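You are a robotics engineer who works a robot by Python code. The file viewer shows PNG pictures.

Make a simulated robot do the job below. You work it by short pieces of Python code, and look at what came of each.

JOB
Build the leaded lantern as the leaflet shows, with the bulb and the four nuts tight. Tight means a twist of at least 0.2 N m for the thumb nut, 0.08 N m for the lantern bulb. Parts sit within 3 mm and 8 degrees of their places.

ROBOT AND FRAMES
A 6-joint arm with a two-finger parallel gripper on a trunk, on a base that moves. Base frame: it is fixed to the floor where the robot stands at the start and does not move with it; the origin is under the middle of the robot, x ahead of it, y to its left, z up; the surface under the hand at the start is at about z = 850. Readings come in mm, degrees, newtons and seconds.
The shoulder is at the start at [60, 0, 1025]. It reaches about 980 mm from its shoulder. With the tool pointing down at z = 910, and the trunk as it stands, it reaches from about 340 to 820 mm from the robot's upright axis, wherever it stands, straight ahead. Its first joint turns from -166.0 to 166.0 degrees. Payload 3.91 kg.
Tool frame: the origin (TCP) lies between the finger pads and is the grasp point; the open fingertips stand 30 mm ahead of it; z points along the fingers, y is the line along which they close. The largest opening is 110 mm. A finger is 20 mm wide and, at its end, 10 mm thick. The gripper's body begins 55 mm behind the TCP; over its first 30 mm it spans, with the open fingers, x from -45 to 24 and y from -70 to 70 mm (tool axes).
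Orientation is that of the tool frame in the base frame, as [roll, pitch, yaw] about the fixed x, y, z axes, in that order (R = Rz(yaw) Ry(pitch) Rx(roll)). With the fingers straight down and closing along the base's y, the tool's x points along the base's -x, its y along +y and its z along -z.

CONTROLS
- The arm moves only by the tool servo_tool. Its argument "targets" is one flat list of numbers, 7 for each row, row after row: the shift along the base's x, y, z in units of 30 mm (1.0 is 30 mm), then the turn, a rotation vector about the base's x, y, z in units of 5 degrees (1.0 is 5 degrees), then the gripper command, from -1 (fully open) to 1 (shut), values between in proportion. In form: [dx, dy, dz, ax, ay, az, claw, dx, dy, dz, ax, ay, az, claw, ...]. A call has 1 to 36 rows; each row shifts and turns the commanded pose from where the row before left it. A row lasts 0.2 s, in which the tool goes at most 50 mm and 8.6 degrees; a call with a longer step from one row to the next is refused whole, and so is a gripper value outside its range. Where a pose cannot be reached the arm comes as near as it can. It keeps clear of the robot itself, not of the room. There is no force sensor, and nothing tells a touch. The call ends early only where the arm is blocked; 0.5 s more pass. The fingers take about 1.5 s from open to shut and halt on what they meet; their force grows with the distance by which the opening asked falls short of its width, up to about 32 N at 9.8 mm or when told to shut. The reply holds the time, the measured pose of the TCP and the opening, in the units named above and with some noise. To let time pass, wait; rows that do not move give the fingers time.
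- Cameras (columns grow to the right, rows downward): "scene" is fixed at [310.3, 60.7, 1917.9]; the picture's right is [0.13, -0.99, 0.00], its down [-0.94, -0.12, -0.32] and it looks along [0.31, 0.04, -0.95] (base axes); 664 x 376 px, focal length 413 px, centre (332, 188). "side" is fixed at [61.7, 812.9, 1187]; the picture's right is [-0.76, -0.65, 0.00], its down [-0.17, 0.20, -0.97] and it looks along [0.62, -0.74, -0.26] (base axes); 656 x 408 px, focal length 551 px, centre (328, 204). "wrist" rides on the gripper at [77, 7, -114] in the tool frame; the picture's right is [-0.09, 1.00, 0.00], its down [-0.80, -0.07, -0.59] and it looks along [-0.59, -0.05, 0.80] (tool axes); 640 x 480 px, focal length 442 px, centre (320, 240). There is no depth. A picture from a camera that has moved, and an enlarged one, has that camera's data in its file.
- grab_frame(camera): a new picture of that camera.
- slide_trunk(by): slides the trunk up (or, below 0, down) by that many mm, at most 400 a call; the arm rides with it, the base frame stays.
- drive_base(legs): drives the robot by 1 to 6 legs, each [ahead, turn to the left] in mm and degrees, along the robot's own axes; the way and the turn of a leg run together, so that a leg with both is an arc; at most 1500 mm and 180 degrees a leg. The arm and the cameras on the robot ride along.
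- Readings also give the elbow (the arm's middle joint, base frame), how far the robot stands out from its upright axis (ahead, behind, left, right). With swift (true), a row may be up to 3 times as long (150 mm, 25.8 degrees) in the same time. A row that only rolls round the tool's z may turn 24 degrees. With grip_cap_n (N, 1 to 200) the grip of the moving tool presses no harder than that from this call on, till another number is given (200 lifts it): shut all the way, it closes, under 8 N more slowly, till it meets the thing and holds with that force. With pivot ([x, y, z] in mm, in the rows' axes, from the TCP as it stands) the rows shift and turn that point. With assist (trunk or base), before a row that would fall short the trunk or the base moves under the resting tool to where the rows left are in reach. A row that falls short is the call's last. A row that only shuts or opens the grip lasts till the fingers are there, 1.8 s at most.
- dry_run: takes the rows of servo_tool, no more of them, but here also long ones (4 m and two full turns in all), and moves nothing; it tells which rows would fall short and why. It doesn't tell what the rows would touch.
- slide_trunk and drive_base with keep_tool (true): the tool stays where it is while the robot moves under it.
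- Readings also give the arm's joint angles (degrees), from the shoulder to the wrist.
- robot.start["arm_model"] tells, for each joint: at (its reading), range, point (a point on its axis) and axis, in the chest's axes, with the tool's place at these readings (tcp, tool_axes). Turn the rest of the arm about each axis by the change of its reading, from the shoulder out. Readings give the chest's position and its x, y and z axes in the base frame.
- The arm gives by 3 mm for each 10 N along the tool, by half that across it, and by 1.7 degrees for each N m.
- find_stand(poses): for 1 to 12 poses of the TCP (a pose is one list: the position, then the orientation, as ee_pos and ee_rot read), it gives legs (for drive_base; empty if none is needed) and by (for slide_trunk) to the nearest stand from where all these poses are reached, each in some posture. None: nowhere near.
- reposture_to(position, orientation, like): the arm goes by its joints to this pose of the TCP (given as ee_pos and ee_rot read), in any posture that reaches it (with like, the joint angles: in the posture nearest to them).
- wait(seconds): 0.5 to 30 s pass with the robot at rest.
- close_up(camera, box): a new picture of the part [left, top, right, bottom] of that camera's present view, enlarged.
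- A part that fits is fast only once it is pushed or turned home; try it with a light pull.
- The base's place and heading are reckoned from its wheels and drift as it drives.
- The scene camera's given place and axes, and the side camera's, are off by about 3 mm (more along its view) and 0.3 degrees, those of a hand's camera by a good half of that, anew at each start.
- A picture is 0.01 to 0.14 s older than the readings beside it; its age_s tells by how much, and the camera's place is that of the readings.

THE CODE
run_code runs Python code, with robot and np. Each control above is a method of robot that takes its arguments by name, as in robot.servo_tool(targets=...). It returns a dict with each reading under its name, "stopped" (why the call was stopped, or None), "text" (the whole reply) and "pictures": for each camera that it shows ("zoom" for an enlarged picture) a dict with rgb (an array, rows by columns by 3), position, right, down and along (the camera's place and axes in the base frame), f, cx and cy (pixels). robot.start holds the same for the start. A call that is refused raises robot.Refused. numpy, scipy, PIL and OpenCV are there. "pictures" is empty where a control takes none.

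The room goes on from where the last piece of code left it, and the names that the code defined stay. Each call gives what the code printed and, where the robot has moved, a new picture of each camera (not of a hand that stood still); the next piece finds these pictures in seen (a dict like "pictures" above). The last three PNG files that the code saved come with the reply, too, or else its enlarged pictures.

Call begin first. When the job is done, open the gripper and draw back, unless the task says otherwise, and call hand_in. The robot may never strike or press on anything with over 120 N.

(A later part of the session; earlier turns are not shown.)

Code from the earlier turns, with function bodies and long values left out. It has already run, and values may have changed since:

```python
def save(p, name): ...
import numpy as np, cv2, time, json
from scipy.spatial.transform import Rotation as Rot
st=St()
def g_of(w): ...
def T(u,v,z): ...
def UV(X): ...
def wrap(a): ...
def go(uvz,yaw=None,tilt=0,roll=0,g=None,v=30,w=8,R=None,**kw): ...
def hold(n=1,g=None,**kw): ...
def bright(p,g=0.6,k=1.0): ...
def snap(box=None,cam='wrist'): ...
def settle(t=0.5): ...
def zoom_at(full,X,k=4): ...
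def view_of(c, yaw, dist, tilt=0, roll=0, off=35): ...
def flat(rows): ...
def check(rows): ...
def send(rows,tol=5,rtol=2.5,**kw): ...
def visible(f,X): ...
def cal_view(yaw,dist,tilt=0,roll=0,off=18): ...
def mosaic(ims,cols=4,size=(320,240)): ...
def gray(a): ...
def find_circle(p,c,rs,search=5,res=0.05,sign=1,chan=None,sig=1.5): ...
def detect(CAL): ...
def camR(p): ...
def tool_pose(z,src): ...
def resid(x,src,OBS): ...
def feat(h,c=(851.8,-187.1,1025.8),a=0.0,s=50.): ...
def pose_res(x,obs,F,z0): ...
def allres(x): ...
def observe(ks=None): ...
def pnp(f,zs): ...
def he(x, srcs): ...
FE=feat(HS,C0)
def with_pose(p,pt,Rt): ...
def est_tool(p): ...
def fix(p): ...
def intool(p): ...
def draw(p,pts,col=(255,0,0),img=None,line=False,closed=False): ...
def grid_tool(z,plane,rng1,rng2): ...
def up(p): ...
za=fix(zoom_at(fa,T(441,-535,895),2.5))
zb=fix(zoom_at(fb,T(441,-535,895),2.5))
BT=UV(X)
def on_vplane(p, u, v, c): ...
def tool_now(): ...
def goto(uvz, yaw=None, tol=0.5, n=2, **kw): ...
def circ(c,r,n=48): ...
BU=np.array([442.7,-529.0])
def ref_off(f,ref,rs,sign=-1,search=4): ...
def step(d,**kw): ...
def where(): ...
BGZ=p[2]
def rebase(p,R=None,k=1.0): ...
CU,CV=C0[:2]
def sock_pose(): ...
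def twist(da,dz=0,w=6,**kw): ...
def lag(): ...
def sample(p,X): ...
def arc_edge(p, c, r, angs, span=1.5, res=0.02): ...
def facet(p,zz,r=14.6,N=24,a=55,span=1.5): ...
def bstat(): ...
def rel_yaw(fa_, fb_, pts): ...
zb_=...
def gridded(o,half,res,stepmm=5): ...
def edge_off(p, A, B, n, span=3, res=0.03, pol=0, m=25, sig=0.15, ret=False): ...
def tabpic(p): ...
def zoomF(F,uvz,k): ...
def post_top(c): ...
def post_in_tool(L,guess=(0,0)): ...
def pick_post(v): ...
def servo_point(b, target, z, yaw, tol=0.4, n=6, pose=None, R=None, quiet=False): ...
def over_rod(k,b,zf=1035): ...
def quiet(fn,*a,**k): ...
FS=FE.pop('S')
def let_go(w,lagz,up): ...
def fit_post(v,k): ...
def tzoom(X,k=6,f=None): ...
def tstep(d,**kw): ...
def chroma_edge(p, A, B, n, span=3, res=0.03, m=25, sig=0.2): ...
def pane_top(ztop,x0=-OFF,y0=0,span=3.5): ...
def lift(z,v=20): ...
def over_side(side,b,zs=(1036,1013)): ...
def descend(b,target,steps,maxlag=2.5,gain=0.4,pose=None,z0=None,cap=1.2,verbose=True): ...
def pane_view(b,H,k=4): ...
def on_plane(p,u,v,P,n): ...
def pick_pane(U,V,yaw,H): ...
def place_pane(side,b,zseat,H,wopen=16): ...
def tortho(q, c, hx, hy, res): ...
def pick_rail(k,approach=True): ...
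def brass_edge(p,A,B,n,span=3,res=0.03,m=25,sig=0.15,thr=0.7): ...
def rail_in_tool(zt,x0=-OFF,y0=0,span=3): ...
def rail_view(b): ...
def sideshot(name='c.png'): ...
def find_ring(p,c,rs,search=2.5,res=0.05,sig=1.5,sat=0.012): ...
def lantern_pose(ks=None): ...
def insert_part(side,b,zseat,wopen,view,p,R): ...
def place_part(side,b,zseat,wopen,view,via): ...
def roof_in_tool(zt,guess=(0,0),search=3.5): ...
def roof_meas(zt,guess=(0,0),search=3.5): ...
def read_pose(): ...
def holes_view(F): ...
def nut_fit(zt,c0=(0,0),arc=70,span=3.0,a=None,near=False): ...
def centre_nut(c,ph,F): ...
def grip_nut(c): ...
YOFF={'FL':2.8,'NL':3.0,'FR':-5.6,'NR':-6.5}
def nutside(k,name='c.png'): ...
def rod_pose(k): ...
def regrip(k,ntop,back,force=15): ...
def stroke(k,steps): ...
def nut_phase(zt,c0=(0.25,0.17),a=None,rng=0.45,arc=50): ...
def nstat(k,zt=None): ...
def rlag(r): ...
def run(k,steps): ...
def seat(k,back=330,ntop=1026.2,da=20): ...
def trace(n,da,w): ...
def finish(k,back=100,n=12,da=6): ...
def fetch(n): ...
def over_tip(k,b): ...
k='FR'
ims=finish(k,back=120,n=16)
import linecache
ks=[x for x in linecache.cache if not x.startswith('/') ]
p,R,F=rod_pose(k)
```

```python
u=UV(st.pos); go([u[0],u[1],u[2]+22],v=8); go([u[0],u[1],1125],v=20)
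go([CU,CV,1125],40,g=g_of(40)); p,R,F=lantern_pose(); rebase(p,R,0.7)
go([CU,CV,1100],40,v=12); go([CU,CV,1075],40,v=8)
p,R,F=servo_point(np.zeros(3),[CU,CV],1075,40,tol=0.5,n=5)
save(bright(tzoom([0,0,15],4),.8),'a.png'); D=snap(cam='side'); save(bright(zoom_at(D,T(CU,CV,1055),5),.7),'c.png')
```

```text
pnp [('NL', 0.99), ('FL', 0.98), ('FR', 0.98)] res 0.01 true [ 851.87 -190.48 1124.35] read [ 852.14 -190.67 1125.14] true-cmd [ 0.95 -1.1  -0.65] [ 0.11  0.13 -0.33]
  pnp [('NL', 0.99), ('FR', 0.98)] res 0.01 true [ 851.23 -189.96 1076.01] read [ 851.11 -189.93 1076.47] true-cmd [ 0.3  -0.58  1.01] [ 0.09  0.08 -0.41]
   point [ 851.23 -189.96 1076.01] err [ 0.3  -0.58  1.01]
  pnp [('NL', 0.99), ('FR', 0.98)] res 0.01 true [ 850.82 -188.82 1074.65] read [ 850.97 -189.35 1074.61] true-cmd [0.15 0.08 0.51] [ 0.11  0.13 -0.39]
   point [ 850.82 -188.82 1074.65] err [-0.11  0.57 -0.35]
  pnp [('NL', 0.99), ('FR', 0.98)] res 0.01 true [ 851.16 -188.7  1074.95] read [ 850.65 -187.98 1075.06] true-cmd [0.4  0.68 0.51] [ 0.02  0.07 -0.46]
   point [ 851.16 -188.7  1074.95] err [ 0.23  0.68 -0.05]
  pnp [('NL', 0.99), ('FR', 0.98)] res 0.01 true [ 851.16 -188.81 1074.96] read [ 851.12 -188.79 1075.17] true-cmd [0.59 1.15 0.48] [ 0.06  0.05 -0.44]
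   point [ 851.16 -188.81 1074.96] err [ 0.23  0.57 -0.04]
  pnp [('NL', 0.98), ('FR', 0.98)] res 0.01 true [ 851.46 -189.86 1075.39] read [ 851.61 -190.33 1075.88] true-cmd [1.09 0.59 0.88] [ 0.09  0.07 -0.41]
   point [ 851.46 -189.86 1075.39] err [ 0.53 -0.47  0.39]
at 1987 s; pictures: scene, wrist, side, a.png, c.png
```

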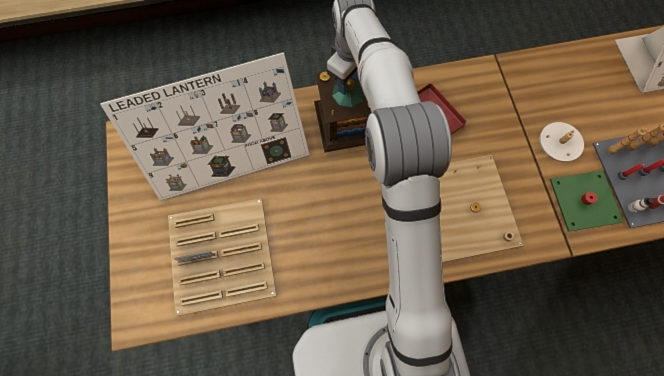

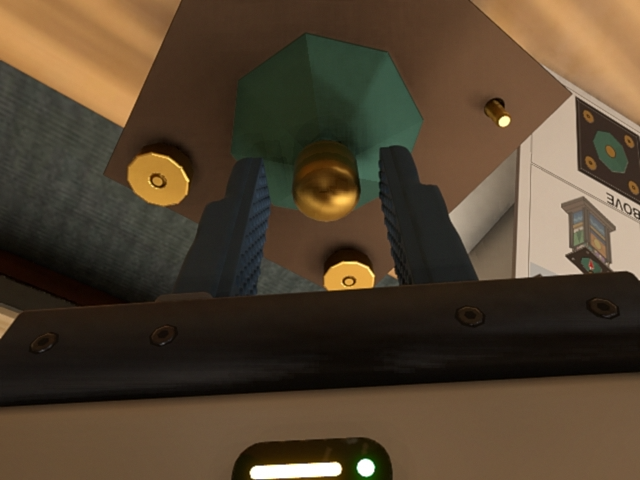

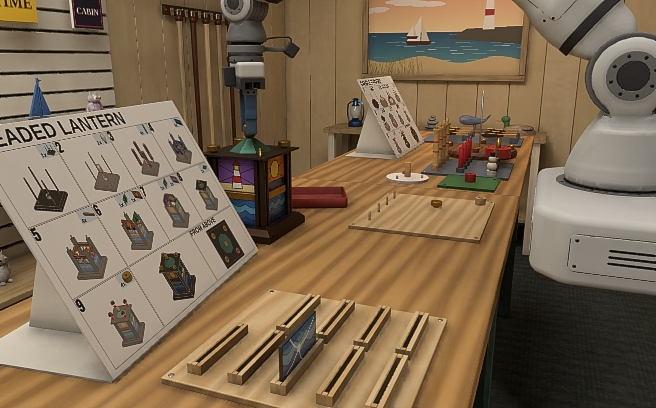

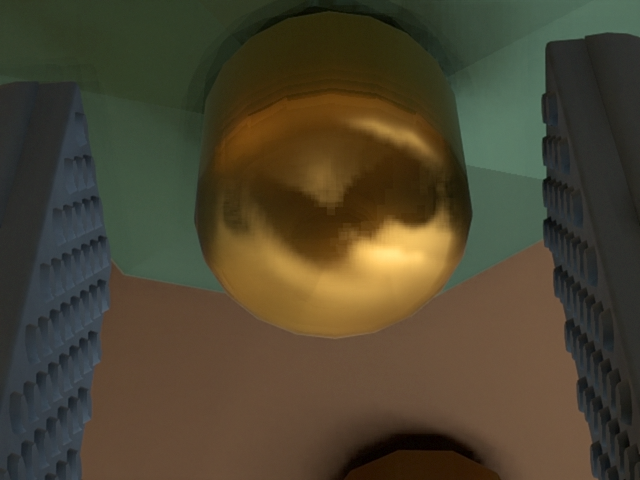

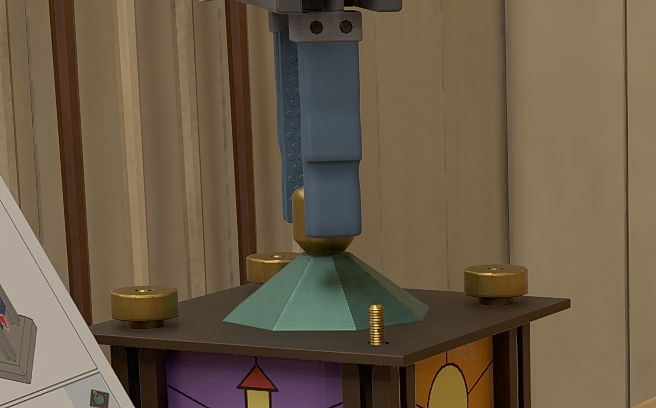

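```python
def trace2(n,da,w):
    out=[]
    for i in range(n):
        r=twist(-da,0,w=w); l0=rlag(r); r2=settle(); F=fix(snap()); l2=Rot.from_matrix(F['Rt']@st.R.T).as_rotvec(degrees=True)[2]
        out.append((st.yaw,l0,rlag(r2),l2,r2['gripper_width']))
    return np.array(out)
KT={}
for f_ in (0,8,16):
    if f_: hold(1,g=1.0,grip_cap_n=f_); hold(5); settle()
    A=trace2(10,5,2.5); B=trace2(10,-5,2.5); KT[f_]=(A,B)
    print(f_,'cw',np.round(A[:,3],2),A[:,1:].mean(0),'\n  ccw',np.round(B[:,3],2),B[:,1:].mean(0),'\n  half diff',(A[:,1:4].mean(0)-B[:,1:4].mean(0))/2, 'w',A[:,4])
    hold(1,g=g_of(40)); hold(2); settle()
```

```text
0 cw [-0.01 -0.06 -0.16 -0.07  0.07  0.03 -0.04 -0.1  -0.18  0.05] [-0.04 -0.03 -0.05 39.8 ] 
  ccw [-0.32 -0.32 -0.34 -0.47 -0.45 -0.32 -0.29 -0.04 -0.47 -0.42] [-0.24 -0.32 -0.34 39.8 ] 
  half diff [0.1  0.14 0.15] w [39.8 39.8 39.8 39.8 39.8 39.8 39.8 39.8 39.8 39.8]
8 cw [ 0.11 -0.02 -0.1  -0.   -0.02 -0.31 -0.02 -0.24 -0.02  0.22] [ 0.05 -0.01 -0.04 23.44] 
  ccw [-0.49 -0.45 -0.52 -0.56 -0.25 -0.51 -0.51 -0.38 -0.44 -0.61] [-0.52 -0.47 -0.47 23.41] 
  half diff [0.28 0.23 0.22] w [23.5 23.5 23.5 23.2 23.2 23.3 23.5 23.7 23.7 23.3]
16 cw [ 0.15 -0.3   0.21  0.14 -0.04  0.11  0.4   0.13 -0.11  0.19] [ 0.17  0.09  0.09 23.35] 
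  ccw [-0.92 -0.57 -0.51 -0.52 -0.6  -0.53 -0.53 -0.69 -0.64 -0.3 ] [-0.65 -0.57 -0.58 23.29] 
  half diff [0.41 0.33 0.33] w [23.5 23.4 22.7 23.7 23.8 23.  23.4 23.5 23.3 23.2]
at 2071 s; pictures: scene, wrist, side
```

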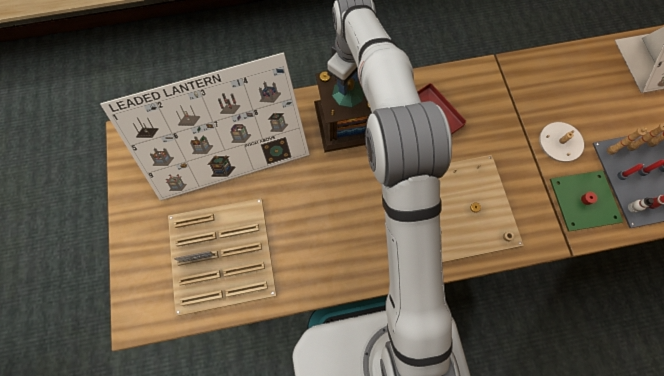

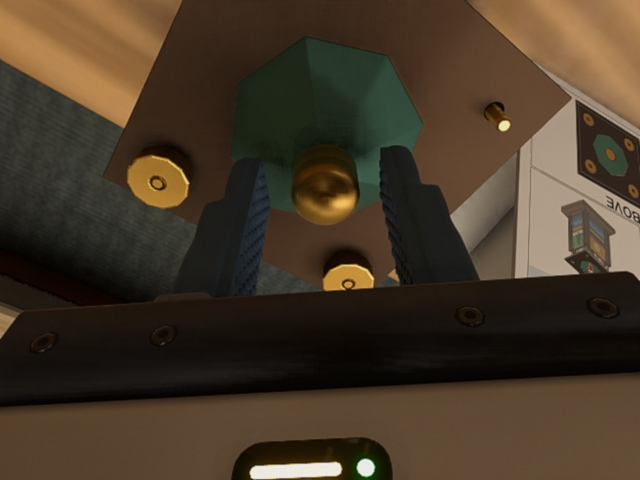

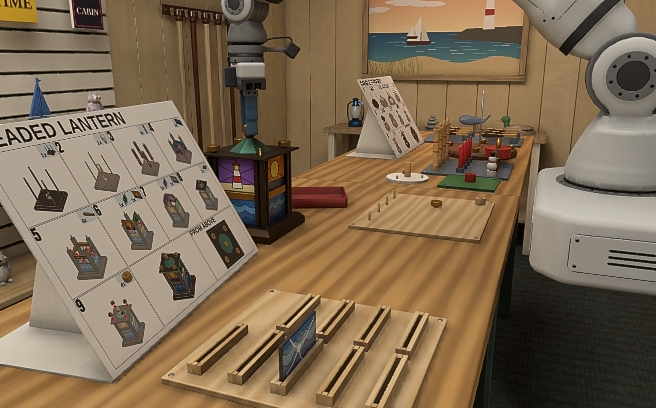

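```python
def tiny(n,da):
    out=[]
    for i in range(n):
        r=twist(-da,0,w=5); l0=rlag(r); r2=settle(); F=fix(snap()); l2=Rot.from_matrix(F['Rt']@st.R.T).as_rotvec(degrees=True)[2]
        out.append((st.yaw,l0,l2,st.yaw+l2,r2['gripper_width'],r2['joint angles'][-1],r2['joint angles'][0]))
    return np.array(out)
np.set_printoptions(linewidth=200)
print('free'); print(tiny(8,0.25))
hold(1,g=1.0,grip_cap_n=16); hold(5); settle()
print('16 N'); print(tiny(14,0.25)); print(tiny(14,-0.25))
hold(1,g=g_of(40)); hold(2); settle()
```

```text
free
[[ 39.75  -0.03  -0.04  39.71  40.3  -41.8    2.2 ]
 [ 39.5   -0.28  -0.2   39.3   40.3  -41.2    2.2 ]
 [ 39.25   0.07   0.05  39.3   40.3  -41.3    2.2 ]
 [ 39.    -0.18  -0.21  38.79  40.3  -40.7    2.2 ]
 [ 38.75   0.07   0.04  38.79  40.3  -40.7    2.2 ]
 [ 38.5   -0.18  -0.19  38.31  40.3  -40.2    2.2 ]
 [ 38.25   0.07   0.02  38.27  40.3  -40.3    2.3 ]
 [ 38.    -0.18  -0.21  37.79  40.3  -39.8    2.3 ]]
16 N
[[ 37.75   0.07   0.06  37.81  23.6  -39.8    2.2 ]
 [ 37.5    0.12   0.04  37.54  23.7  -39.6    2.2 ]
 [ 37.25   0.17  -0.08  37.17  23.7  -39.2    2.2 ]
 [ 37.    -0.08  -0.04  36.96  23.7  -38.9    2.2 ]
 [ 36.75   0.17   0.15  36.9   23.7  -38.9    2.2 ]
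 [ 36.5    0.12   0.04  36.54  23.7  -38.4    2.1 ]
 [ 36.25  -0.03   0.02  36.27  23.7  -38.1    2.1 ]
 [ 36.     0.32   0.26  36.26  23.7  -38.1    2.1 ]
 [ 35.75   0.17   0.1   35.85  23.7  -37.7    2.2 ]
 [ 35.5    0.42   0.35  35.85  23.7  -37.7    2.2 ]
 [ 35.25   0.07   0.01  35.26  23.7  -37.3    2.2 ]
 [ 35.     0.02  -0.03  34.97  23.7  -36.9    2.2 ]
 [ 34.75   0.07  -0.    34.75  23.7  -36.6    2.2 ]
 [ 34.5    0.32   0.24  34.74  23.7  -36.6    2.2 ]]
[[ 34.75   0.07  -0.01  34.74  23.7  -36.6    2.2 ]
 [ 35.    -0.18  -0.27  34.73  23.7  -36.6    2.2 ]
 [ 35.25  -0.33  -0.34  34.91  23.7  -36.9    2.2 ]
 [ 35.5   -0.58  -0.54  34.96  23.7  -36.9    2.2 ]
 [ 35.75  -0.43  -0.48  35.27  23.7  -37.1    2.2 ]
 [ 36.    -0.48  -0.46  35.54  23.7  -37.4    2.1 ]
 [ 36.25  -0.63  -0.56  35.69  23.7  -37.6    2.1 ]
 [ 36.5   -0.48  -0.5   36.    23.7  -37.9    2.1 ]
 [ 36.75  -0.73  -0.74  36.01  23.7  -37.9    2.1 ]
 [ 37.    -0.48  -0.53  36.47  23.7  -38.2    2.1 ]
 [ 37.25  -0.63  -0.55  36.7   23.7  -38.6    2.1 ]
 [ 37.5   -0.48  -0.57  36.93  23.7  -38.9    2.2 ]
 [ 37.75  -0.53  -0.54  37.21  23.7  -39.2    2.2 ]
 [ 38.    -0.48  -0.46  37.54  23.6  -39.6    2.2 ]]
at 2109 s; pictures: scene, wrist, side
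```

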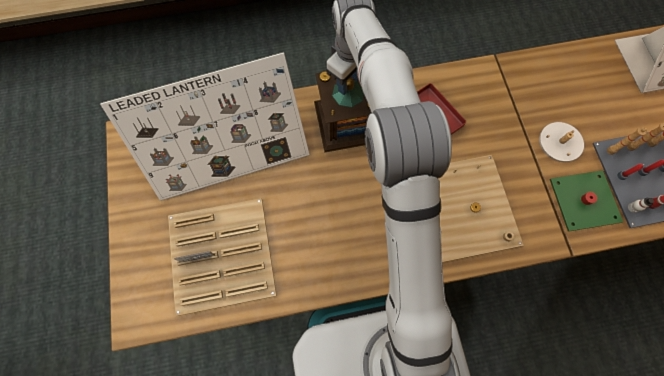

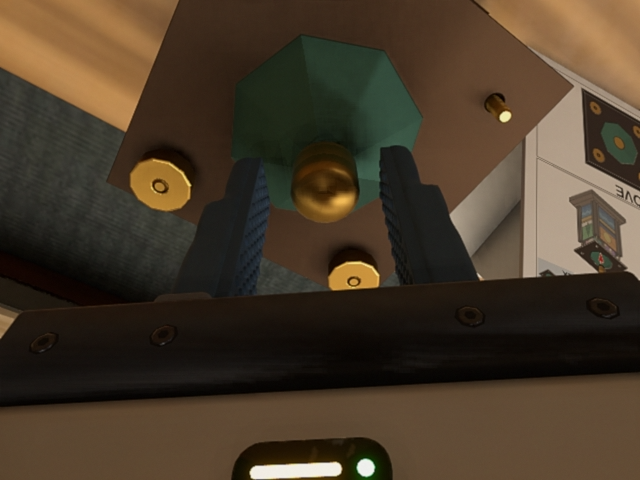

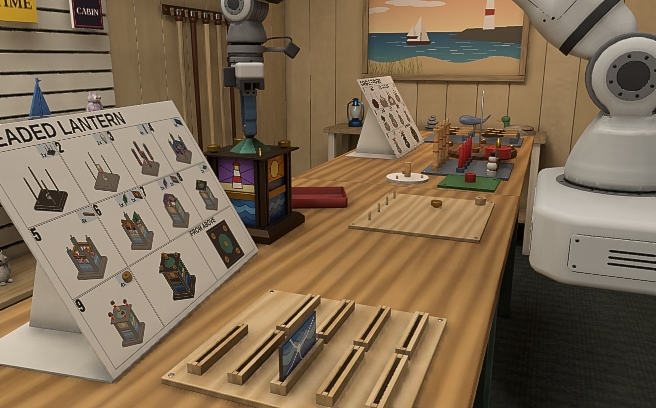

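```python
def pz():
    p,R,F=quiet(lantern_pose); return p
go([CU,CV,1075],0,v=8,g=g_of(44)); p,R,F=quiet(lantern_pose); rebase(p,R,0.7)
for s in (1,-1):
    go([CU,CV+s*7.5,1075],0,v=6); p0=pz(); d0=p0-UV(st.pos)
    hold(1,g=1.0,grip_cap_n=8,tol=12); hold(6,tol=12); p1=pz(); w=st.last['gripper_width']; hold(5,tol=12); p2=pz()
    print('push',s,'before',p0-[CU,CV,1075],'closed',p1-p0,p2-p0,'width',w,st.last['gripper_width'])
    hold(1,g=g_of(44),tol=12); hold(2,tol=12); p3=pz(); print('   open',p3-p0)
go([CU,CV,1075],0,v=6); go([CU,CV,1075],90,v=8); p,R,F=quiet(lantern_pose); rebase(p,R,0.7); go([CU,CV-2,1075],90,v=6)
p0=pz(); hold(1,g=1.0,grip_cap_n=8); hold(5); p1=pz(); print('grip',p0-[CU,CV,1075],p1-[CU,CV,1075],p1-UV(st.pos))
for s,n in ((1,7),(-1,12)):
    for i in range(n):
        step([0,s*1.2,0],tol=12); p=pz(); print(s,'pos',p-[CU,CV,1075],'lag',p-UV(st.pos),st.last['gripper_width'])
        if s*(p[1]-CV)>2.5: break
d=p-UV(st.pos); step([0,d[1],0],tol=12); hold(1,g=g_of(44),tol=12); hold(2,tol=12); p=pz(); print('open',p-[CU,CV,1075],p-UV(st.pos))
```

```text
push 1 before [0.29 7.72 1.18] closed [ 0.15 -4.31 -1.58] [ 0.15 -4.31 -1.58] width 30.8 30.7
   open [ 0.01 -0.19 -0.29]
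push -1 before [ 0.44 -7.12  0.7 ] closed [-0.35  4.97 -0.48] [-0.32  4.93 -0.51] width 26.3 26.3
   open [-0.36 -0.4  -0.01]
grip [-0.32 -2.17  1.42] [-0.57 -2.62  0.92] [-0.57 -0.62  0.92]
1 pos [-0.57 -2.55  0.94] lag [-0.57 -1.75  0.94] 23.4
1 pos [-0.53 -2.45  0.86] lag [-0.53 -2.85  0.86] 23.4
1 pos [-0.55 -1.99  0.9 ] lag [-0.55 -3.59  0.9 ] 23.5
1 pos [-0.51 -0.79  0.92] lag [-0.51 -3.59  0.92] 23.2
1 pos [-0.44  0.44  0.83] lag [-0.44 -3.56  0.83] 23.8
1 pos [-0.48  1.83  0.81] lag [-0.48 -3.37  0.81] 23.6
1 pos [-0.58  3.41  0.77] lag [-0.58 -2.99  0.77] 23.5
-1 pos [-0.53  3.43  0.75] lag [-0.53 -1.77  0.75] 23.4
-1 pos [-0.5   3.38  0.75] lag [-0.5  -0.62  0.75] 23.4
-1 pos [-0.52  3.2   0.78] lag [-0.52  0.4   0.78] 23.4
-1 pos [-0.56  3.2   0.82] lag [-0.56  1.6   0.82] 23.4
-1 pos [-0.51  3.    0.85] lag [-0.51  2.6   0.85] 23.4
-1 pos [-0.54  2.62  0.83] lag [-0.54  3.42  0.83] 23.3
-1 pos [-0.51  2.33  0.78] lag [-0.51  4.33  0.78] 23.4
-1 pos [-0.49  1.01  0.66] lag [-0.49  4.21  0.66] 23.8
-1 pos [-0.55 -0.07  0.54] lag [-0.55  4.33  0.54] 23.3
-1 pos [-0.54 -1.24  0.46] lag [-0.54  4.36  0.46] 23.6
-1 pos [-0.37 -2.38  0.35] lag [-0.37  4.42  0.35] 23.4
-1 pos [-0.52 -3.6   0.29] lag [-0.52  4.4   0.29] 23.2
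open [-0.14 -3.47  0.78] [-0.14  0.13  0.78]
at 2173 s; pictures: scene, wrist, side, 6778_zoom.png, 6779_zoom.png, 6780_zoom.png
```

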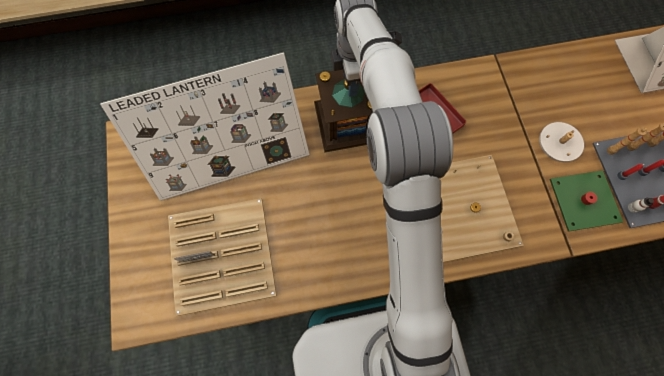

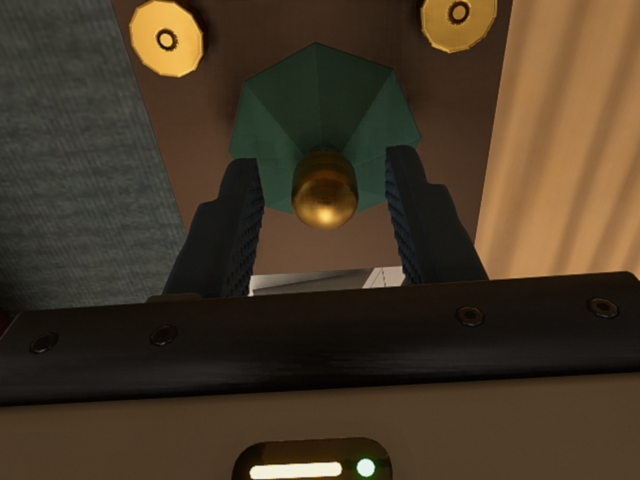

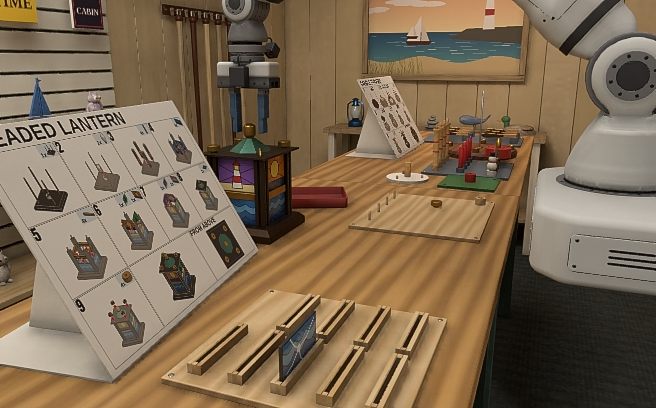

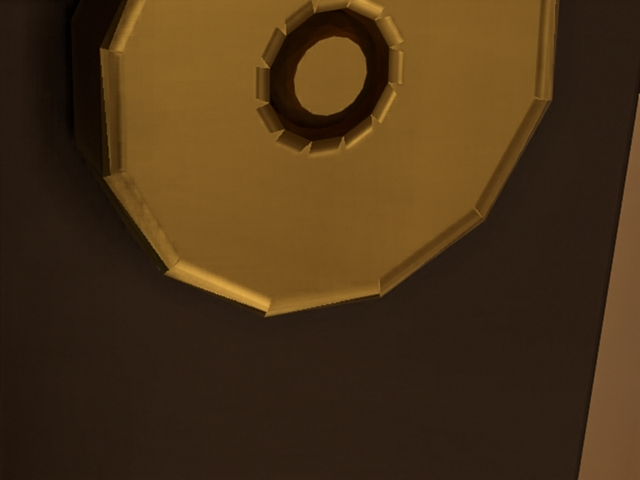

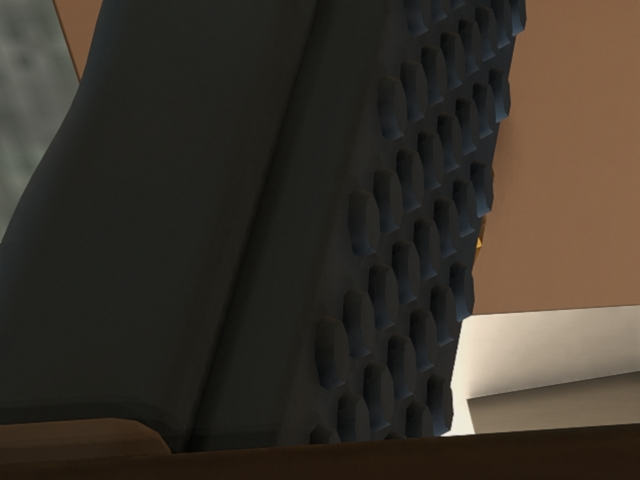

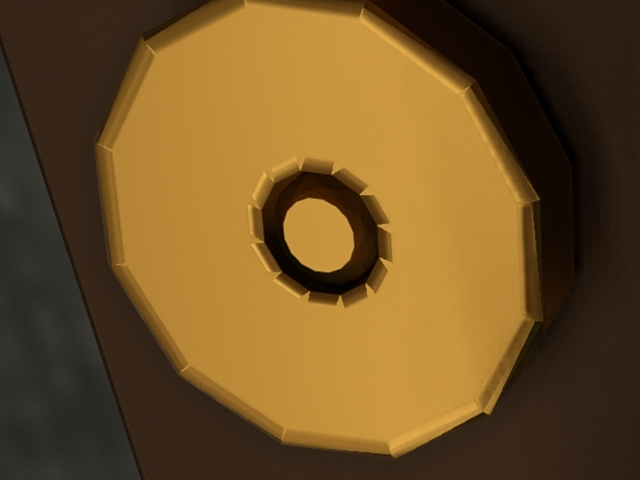

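```python
go([CU,CV,1075],90,v=6); go([CU,CV,1120],90,v=12); hold(1,g=g_of(90)); hold(2)
CALZ={}
for s in (1,-1):
    go([CU+s*50,CV-28,1120],90,v=15); go([CU+s*50,CV-28,1077],90,v=8); out=[]
    for i in range(16):
        p,R,F=read_pose(); l=UV(Rot.from_matrix(R@st.R.T).as_rotvec(degrees=True)); d=p-UV(st.pos); out.append([st.pos@T(0,1,0)-CV,p[1]-CV,*d,*l])
        if d[1]<-4.2: break
        step([0,1.0,0],tol=9)
    CALZ[s]=np.array(out); print(s,st.last['gripper_width']); print(CALZ[s])
    if s==1: save(bright(snap(),.8),'a.png')
    go([CU+s*50,CV-28,1077],90,v=4); go([CU+s*50,CV-28,1120],90,v=12)
```

```text
1 89.6
[[-28.   -28.92   0.5   -0.92   0.56   0.23   0.02   0.14]
 [-27.   -27.57  -0.14  -0.57   1.15   0.19   0.02   0.11]
 [-26.   -27.03   0.22  -1.03   2.4    0.19   0.08   0.16]
 [-25.   -25.59   0.72  -0.59  -0.33   0.17   0.     0.16]
 [-24.   -23.6    1.75   0.4    0.55   0.22   0.04   0.16]
 [-23.   -22.94   0.82   0.06   1.01   0.23   0.06   0.09]
 [-22.   -22.98   0.34  -0.98   1.03   0.21  -0.01   0.12]
 [-21.   -21.42   1.14  -0.42   1.82   0.13   0.07   0.32]
 [-20.   -21.24   1.32  -1.24   1.74   0.06   0.09   0.51]
 [-19.   -20.34   0.98  -1.34   1.66   0.03   0.09   0.57]
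 [-18.   -20.33   0.94  -2.33   1.66   0.08   0.08   0.52]
 [-17.   -20.74   1.8   -3.74   0.99  -0.06   0.1    0.66]
 [-16.   -20.28   1.13  -4.28   1.09  -0.25   0.07   0.91]]
-1 89.4
[[-28.   -29.24   0.06  -1.24   0.92   0.21   0.05   0.18]
 [-27.   -28.05   0.35  -1.05   0.41   0.19   0.05   0.19]
 [-26.   -26.91   0.62  -0.91  -0.52   0.24   0.04   0.16]
 [-25.   -25.51   1.02  -0.51   0.55   0.27   0.08   0.18]
 [-24.   -24.3    1.01  -0.3   -0.6    0.26   0.08   0.18]
 [-23.   -24.07   1.03  -1.07  -0.14   0.27   0.07   0.19]
 [-22.   -23.     0.49  -1.    -0.02   0.21   0.06   0.17]
 [-21.   -23.     0.49  -2.    -0.03   0.21   0.06   0.17]
 [-20.   -21.74   0.61  -1.74   0.53   0.08   0.03  -0.05]
 [-19.   -21.71  -0.07  -2.71   0.33   0.03   0.04  -0.24]
 [-18.   -21.45   0.56  -3.45  -0.08  -0.09   0.09  -0.42]
 [-17.   -22.01   0.61  -5.01  -0.1   -0.1    0.09  -0.49]]
at 2210 s; pictures: scene, wrist, side, a.png
```

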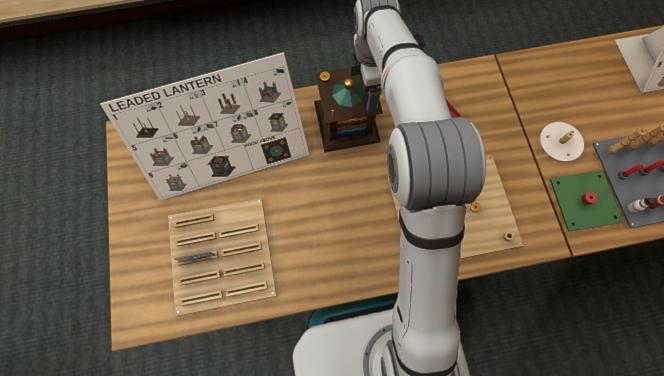

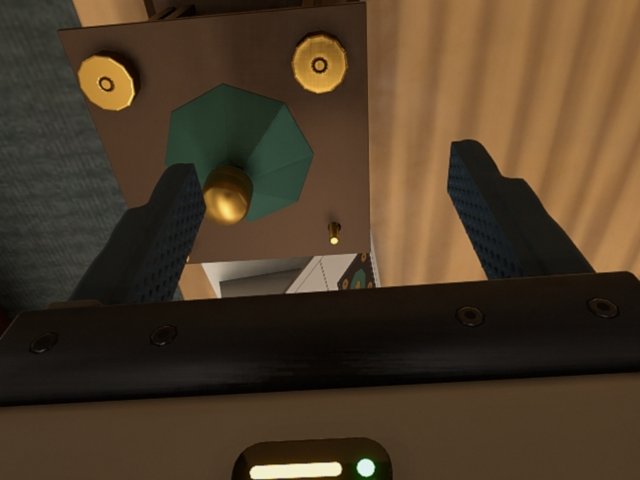

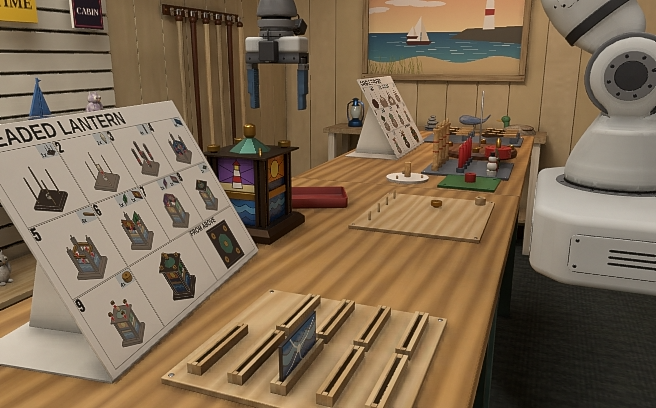

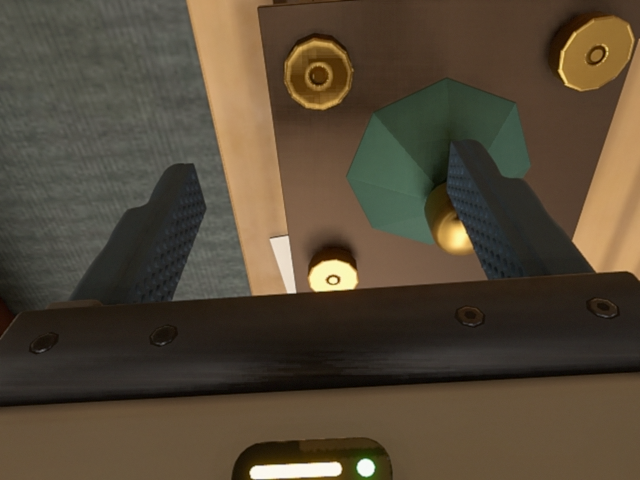

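```python
print('BT',BT,'BU',BU,'BGZ',BGZ,'FS',FS)
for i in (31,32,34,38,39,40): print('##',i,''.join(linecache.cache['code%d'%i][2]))
save(bright(za,.8),'a.png'); save(bright(zb,.8),'b.png'); save(bright(zb_,.8),'c.png')
```

```text
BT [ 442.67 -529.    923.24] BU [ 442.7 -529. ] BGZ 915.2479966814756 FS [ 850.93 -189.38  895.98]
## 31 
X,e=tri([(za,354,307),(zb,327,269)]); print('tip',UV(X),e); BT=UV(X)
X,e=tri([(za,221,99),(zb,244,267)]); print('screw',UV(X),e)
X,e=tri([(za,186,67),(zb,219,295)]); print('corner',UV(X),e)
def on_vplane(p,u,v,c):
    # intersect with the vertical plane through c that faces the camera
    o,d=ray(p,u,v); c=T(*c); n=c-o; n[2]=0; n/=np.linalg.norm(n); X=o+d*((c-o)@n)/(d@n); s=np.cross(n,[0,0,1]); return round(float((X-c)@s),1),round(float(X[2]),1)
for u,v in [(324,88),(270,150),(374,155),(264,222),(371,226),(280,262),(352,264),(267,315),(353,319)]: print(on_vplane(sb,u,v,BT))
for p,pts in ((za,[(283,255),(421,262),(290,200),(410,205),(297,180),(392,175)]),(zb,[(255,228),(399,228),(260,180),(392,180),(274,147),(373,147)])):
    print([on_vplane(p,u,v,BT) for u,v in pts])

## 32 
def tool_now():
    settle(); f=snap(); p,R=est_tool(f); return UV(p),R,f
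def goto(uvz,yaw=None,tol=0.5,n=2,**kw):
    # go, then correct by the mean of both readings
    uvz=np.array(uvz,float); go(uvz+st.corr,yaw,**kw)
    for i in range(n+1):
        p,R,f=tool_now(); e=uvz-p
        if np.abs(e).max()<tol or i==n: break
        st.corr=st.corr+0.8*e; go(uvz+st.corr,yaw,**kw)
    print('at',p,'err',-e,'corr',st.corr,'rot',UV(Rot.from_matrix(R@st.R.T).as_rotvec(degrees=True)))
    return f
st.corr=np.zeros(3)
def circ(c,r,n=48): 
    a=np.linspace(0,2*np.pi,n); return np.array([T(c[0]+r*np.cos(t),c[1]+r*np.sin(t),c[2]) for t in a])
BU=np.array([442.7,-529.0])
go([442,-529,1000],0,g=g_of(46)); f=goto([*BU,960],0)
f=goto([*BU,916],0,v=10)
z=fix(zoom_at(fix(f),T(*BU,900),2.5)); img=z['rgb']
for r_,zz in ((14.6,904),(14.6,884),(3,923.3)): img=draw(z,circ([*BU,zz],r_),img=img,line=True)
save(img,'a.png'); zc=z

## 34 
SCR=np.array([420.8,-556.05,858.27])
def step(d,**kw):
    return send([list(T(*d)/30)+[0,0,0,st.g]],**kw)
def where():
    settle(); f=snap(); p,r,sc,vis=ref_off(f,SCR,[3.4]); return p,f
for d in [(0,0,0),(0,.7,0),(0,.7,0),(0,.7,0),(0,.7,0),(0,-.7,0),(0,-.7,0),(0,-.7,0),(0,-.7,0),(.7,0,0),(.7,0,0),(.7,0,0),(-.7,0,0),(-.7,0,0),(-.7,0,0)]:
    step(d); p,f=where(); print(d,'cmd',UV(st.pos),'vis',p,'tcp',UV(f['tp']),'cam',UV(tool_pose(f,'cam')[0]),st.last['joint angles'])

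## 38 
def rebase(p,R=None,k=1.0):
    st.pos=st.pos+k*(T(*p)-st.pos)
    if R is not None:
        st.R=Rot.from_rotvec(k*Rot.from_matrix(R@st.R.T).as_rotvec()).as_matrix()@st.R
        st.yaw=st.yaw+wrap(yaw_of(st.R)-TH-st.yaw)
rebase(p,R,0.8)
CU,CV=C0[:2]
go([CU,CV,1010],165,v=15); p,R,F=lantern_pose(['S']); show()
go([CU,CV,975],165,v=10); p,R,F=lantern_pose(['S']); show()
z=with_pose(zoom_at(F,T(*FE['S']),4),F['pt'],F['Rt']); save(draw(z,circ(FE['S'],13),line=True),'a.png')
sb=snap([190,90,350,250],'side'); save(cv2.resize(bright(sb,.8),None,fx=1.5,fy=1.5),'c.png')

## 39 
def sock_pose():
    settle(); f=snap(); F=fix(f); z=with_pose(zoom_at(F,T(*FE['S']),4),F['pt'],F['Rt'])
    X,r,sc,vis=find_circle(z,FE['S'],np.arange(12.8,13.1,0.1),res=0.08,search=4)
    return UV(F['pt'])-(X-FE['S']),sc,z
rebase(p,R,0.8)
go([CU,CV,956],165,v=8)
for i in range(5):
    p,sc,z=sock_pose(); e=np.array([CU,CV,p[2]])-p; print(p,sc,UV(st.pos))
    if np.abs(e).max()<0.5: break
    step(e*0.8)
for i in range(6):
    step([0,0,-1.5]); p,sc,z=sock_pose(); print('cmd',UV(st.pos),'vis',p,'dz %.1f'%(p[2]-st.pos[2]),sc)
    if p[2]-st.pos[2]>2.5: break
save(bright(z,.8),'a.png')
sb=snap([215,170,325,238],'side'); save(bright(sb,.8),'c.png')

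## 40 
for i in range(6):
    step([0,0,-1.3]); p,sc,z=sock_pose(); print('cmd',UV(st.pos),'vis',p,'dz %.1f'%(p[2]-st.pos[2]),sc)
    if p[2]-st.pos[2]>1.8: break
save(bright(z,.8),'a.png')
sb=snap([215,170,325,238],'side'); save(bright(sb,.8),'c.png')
at 2210 s; pictures: a.png, b.png, c.png
```

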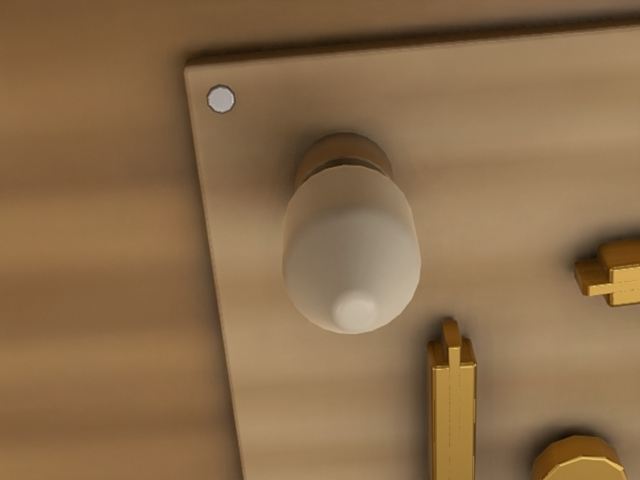

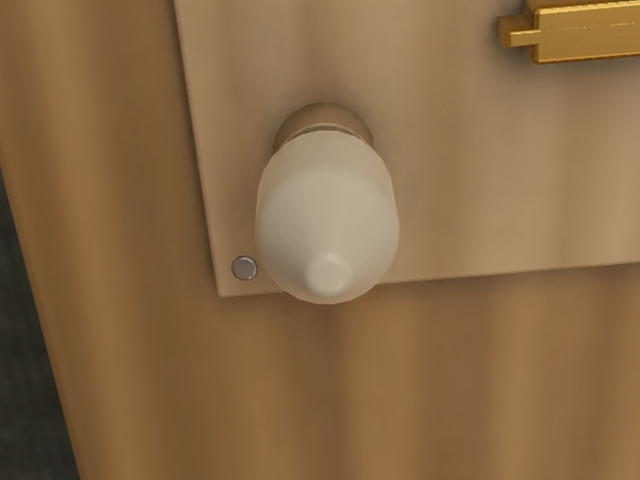

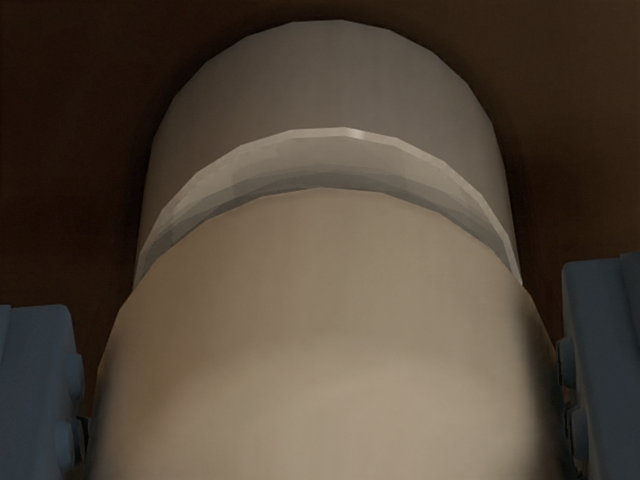

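```python
def to_nut(k,ya,ntop=1025.7):
    X=FE[k]; u=UV(st.pos); go([u[0],u[1],max(u[2],1125)],v=20)
    go([X[0],X[1],1125],ya,g=g_of(36)); p,R,F=lantern_pose(); rebase(p,R,0.7); go([X[0],X[1],1066],ya,v=15)
    p,R,F=lantern_pose(); rebase(p,k=0.7); go([X[0],X[1],1066],ya,v=8); go([X[0],X[1],ntop+19.5],ya,v=6)
    for i in range(4):
        p,R,F=rod_pose(k); e=np.array([*X[:2],ntop+19.3])-p
        if np.abs(e[:2]).max()<0.6 and abs(e[2])<1.0: break
        step(e*0.8)
    print('at',p-X); return p
k='NR'; p=to_nut(k,-166+YOFF[k]); st.nzt=p[2]-1025.7; st.nc=(0.2,0.14)
hold(1,g=1.0,grip_cap_n=32); hold(4); p,ph,img=nstat(k); ims=[img]
for i in range(10):
    twist(10,0,w=5); p,ph,img=nstat(k); ims.append(img)
save(mosaic(ims[-8:]),'a.png'); nutside(k,'c.png')
```

```text
pnp [('NL', 0.98), ('NR', 0.96)] res 0.01 true [ 801.36 -238.8  1124.92] read [ 801.89 -239.25 1124.9 ] true-cmd [ 0.43  0.58 -0.08] [0.22 0.29 0.52]
  pnp [('NL', 0.98), ('NR', 0.93)] res 0.02 true [ 800.5  -239.94 1067.16] read [ 800.29 -239.81 1067.18] true-cmd [-0.43 -0.56  1.16] [ 0.09 -0.22  0.07]
at [-0.02 -0.2  19.08]
yaw -172.5 tool-rod [ 0.76  0.35 19.05] m-c [0.76 0.35 0.2 ] lag [ 0.11 -0.23 -0.  ] nut [0.06 0.51] ph 4.0 q 0.040 | ph2 3.5 q2 1.13 w 24.9
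yaw -162.5 tool-rod [ 0.78  0.36 18.7 ] m-c [ 0.78  0.36 -0.15] lag [ 0.16 -0.17 -0.28] nut [-0.34  0.6 ] ph 13.0 q 0.037 | ph2 13.0 q2 1.17 w 24.2
yaw -152.5 tool-rod [ 0.84  0.38 19.5 ] m-c [0.84 0.38 0.65] lag [ 0.3  -0.08 -0.11] nut [-0.58  0.73] ph -7.7 q 0.051 | ph2 -9.0 q2 1.17 w 23.4
yaw -142.5 tool-rod [ 0.01  0.35 18.97] m-c [0.01 0.35 0.12] lag [ 0.32 -0.04 -0.26] nut [-1.04  0.12] ph -7.7 q 0.018 | ph2 -6.0 q2 1.19 w 23.4
yaw -132.5 tool-rod [ 0.52 -0.01 19.02] m-c [ 0.52 -0.01  0.17] lag [ 0.11 -0.09 -0.13] nut [-1.01  0.15] ph -7.6 q 0.019 | ph2 -6.0 q2 1.19 w 23.4
yaw -122.5 tool-rod [-0.33  1.22 19.69] m-c [-0.33  1.22  0.84] lag [ 0.08  0.   -0.3 ] nut [-1.01  0.15] ph -7.5 q 0.022 | ph2 -6.0 q2 1.19 w 23.4
yaw -112.5 tool-rod [-0.14  0.89 19.33] m-c [-0.14  0.89  0.48] lag [ 0.25  0.03 -0.16] nut [-1.01  0.16] ph -7.5 q 0.022 | ph2 -5.5 q2 1.19 w 23.4
yaw -102.5 tool-rod [ 0.42  0.75 19.76] m-c [0.42 0.75 0.91] lag [ 0.2   0.2  -0.14] nut [-1.02  0.16] ph -7.4 q 0.022 | ph2 -5.5 q2 1.17 w 23.4
yaw  -92.5 tool-rod [ 0.78  1.25 19.69] m-c [0.78 1.25 0.84] lag [ 0.3   0.15 -0.35] nut [-1.03  0.15] ph -7.6 q 0.041 | ph2 -4.5 q2 1.19 w 23.4
yaw  -82.5 tool-rod [ 0.69  0.59 20.34] m-c [0.69 0.59 1.49] lag [ 0.19  0.15 -0.27] nut [-1.03  0.17] ph -7.6 q 0.033 | ph2 -6.0 q2 1.18 w 23.4
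yaw  -72.5 tool-rod [-0.38  1.33 19.76] m-c [-0.38  1.33  0.91] lag [ 0.28  0.16 -0.09] nut [-1.01  0.15] ph -7.4 q 0.026 | ph2 -5.5 q2 1.23 w 23.4
at 2237 s; pictures: scene, wrist, side, a.png, c.png
```

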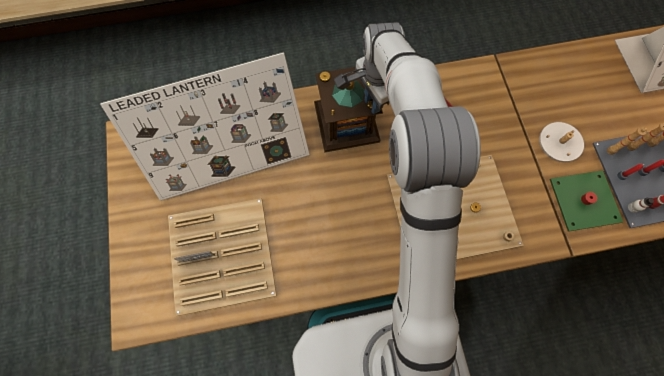

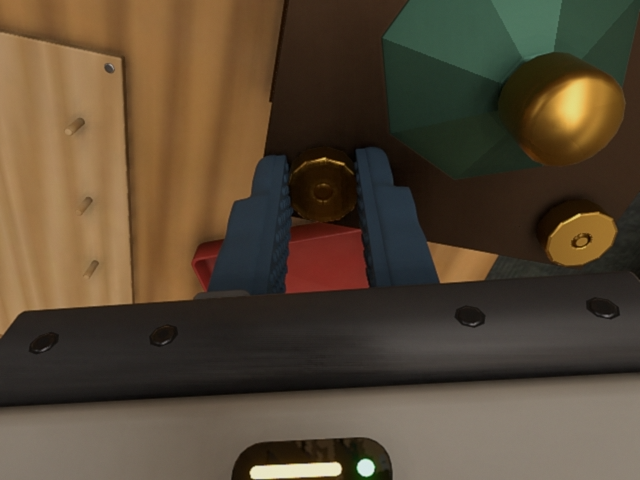

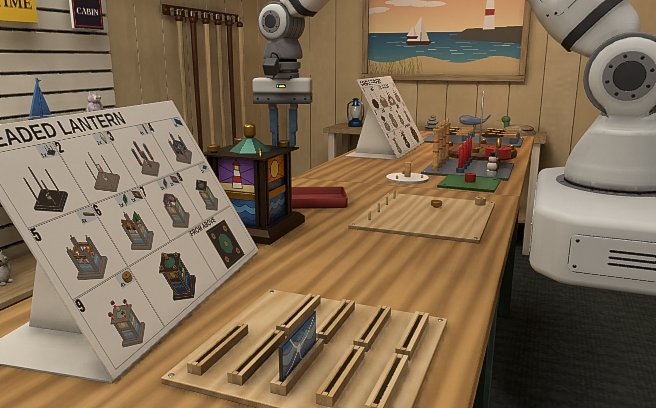

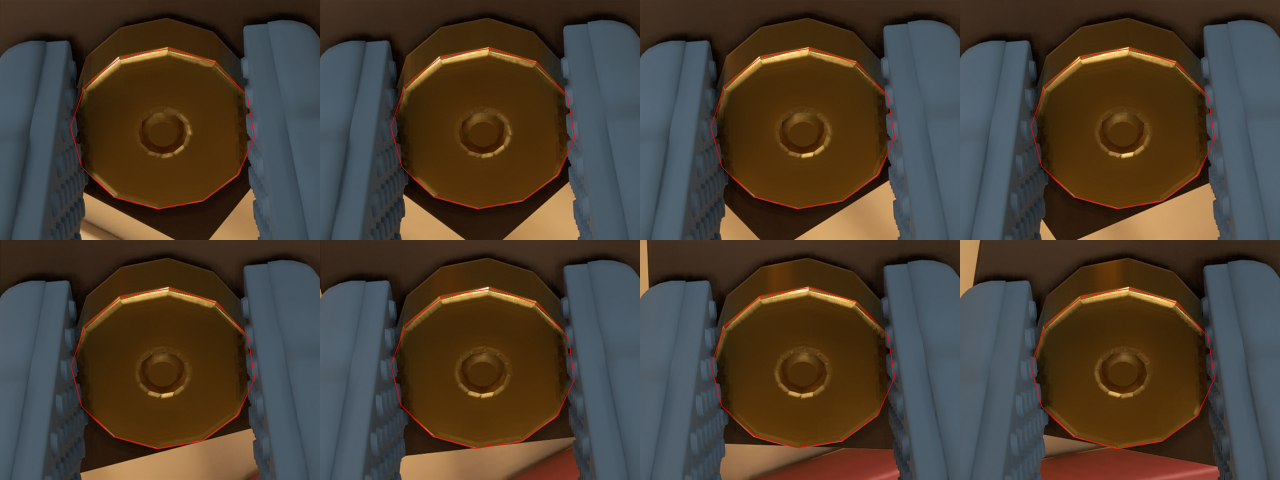

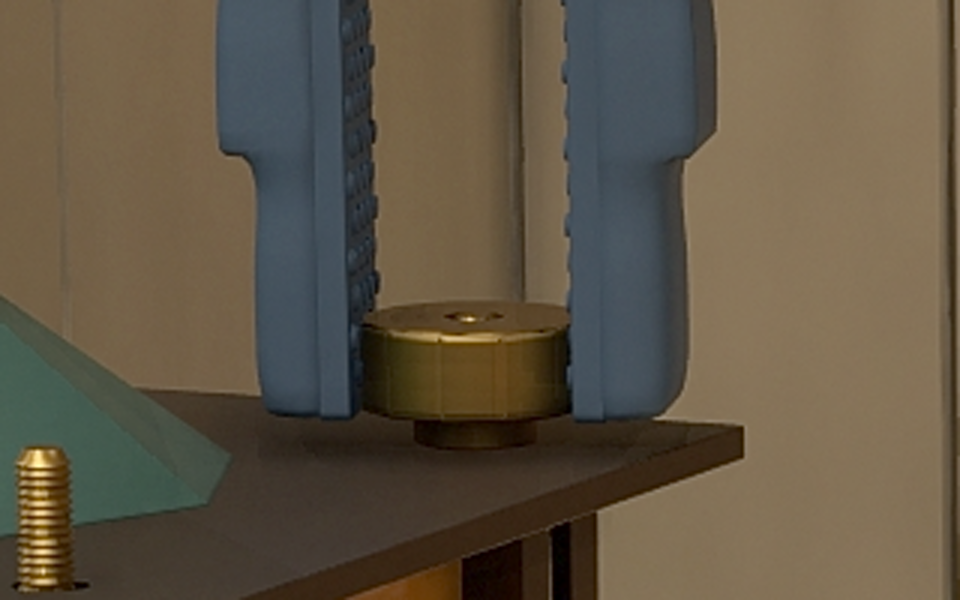

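```python
def unrun(k,steps):
    for da in steps:
        twist(da,da/360*1.0,w=8); p,ph,img=nstat(k)
    return p,ph,img
p,ph,img=unrun(k,[115,115]); ntop=1026.55; ims=[img]; print()
for s in range(3):
    regrip(k,ntop,-330); st.nc=(0.2,0.14); p,ph,img=nstat(k); p,ph,img=unrun(k,[165,165]); ntop+=0.92; ims.append(img); print()
nutside(k,'c.png'); save(mosaic(ims),'a.png')
```

```text
yaw   42.5 tool-rod [ 0.44 -0.46 19.33] m-c [ 0.44 -0.46  0.16] lag [-0.28  0.27  0.17] nut [-1.19  0.25] ph -7.3 q 0.032 | ph2 -7.0 q2 1.41 w 23.4
yaw  157.5 tool-rod [ 1.48 -0.33 20.15] m-c [ 1.48 -0.33  0.66] lag [-0.14 -0.29  0.28] nut [-0.57 -0.2 ] ph -7.6 q 0.063 | ph2 -6.5 q2 1.34 w 23.4

yaw -172.5 tool-rod [ 0.27  0.23 19.71] m-c [0.34 0.29 0.17] lag [ 0.14 -0.14  0.2 ] nut [0.06 0.72] ph -4.1 q 0.100 | ph2 -9.0 q2 1.13 w 25.0
yaw   -7.5 tool-rod [ 0.32 -0.25 20.4 ] m-c [ 0.39 -0.18  0.4 ] lag [0.05 0.23 0.11] nut [-0.55  0.12] ph 6.3 q 0.023 | ph2 7.0 q2 1.27 w 23.4
yaw  157.5 tool-rod [ 0.09  0.11 20.26] m-c [ 0.16  0.18 -0.2 ] lag [ 0.11 -0.26  0.13] nut [-0.11 -0.5 ] ph 6.6 q 0.047 | ph2 7.0 q2 1.28 w 23.4

yaw -172.5 tool-rod [ 0.55  0.22 18.81] m-c [ 0.6   0.21 -1.79] lag [0.11 0.03 0.32] nut [-0.24  0.89] ph 7.0 q 0.235 | ph2 10.5 q2 1.05 w 24.9
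yaw   -7.5 tool-rod [ 0.5  -0.28 20.06] m-c [ 0.56 -0.29 -0.99] lag [0.03 0.35 0.02] nut [0.65 0.16] ph 14.1 q 0.037 | ph2 -15.0 q2 1.28 w 24.4
yaw  157.5 tool-rod [ 0.02  0.16 20.85] m-c [ 0.07  0.16 -0.66] lag [-0.07 -0.38  0.42] nut [ 0.79 -0.23] ph -9.1 q 0.048 | ph2 -6.5 q2 1.08 w 23.6

yaw -172.5 tool-rod [-0.12  0.32 21.38] m-c [-0.09  0.31 -0.12] lag [ 0.04 -0.17  0.48] nut [0.72 0.79] ph -9.1 q 0.050 | ph2 -9.0 q2 1.12 w 25.4
yaw   -7.5 tool-rod [ 0.11 -0.23 21.36] m-c [ 0.14 -0.23 -0.6 ] lag [-0.04 -0.07  0.54] nut [0.14 0.18] ph -9.1 q 0.026 | ph2 -8.5 q2 1.32 w 25.4
yaw  157.5 tool-rod [ 0.07  0.03 22.5 ] m-c [0.1  0.02 0.08] lag [-0.02 -0.02  0.33] nut [ 0.49 -0.25] ph -7.4 q 0.047 | ph2 -6.5 q2 1.09 w 25.1
at 2314 s; pictures: scene, wrist, side, c.png, a.png
```

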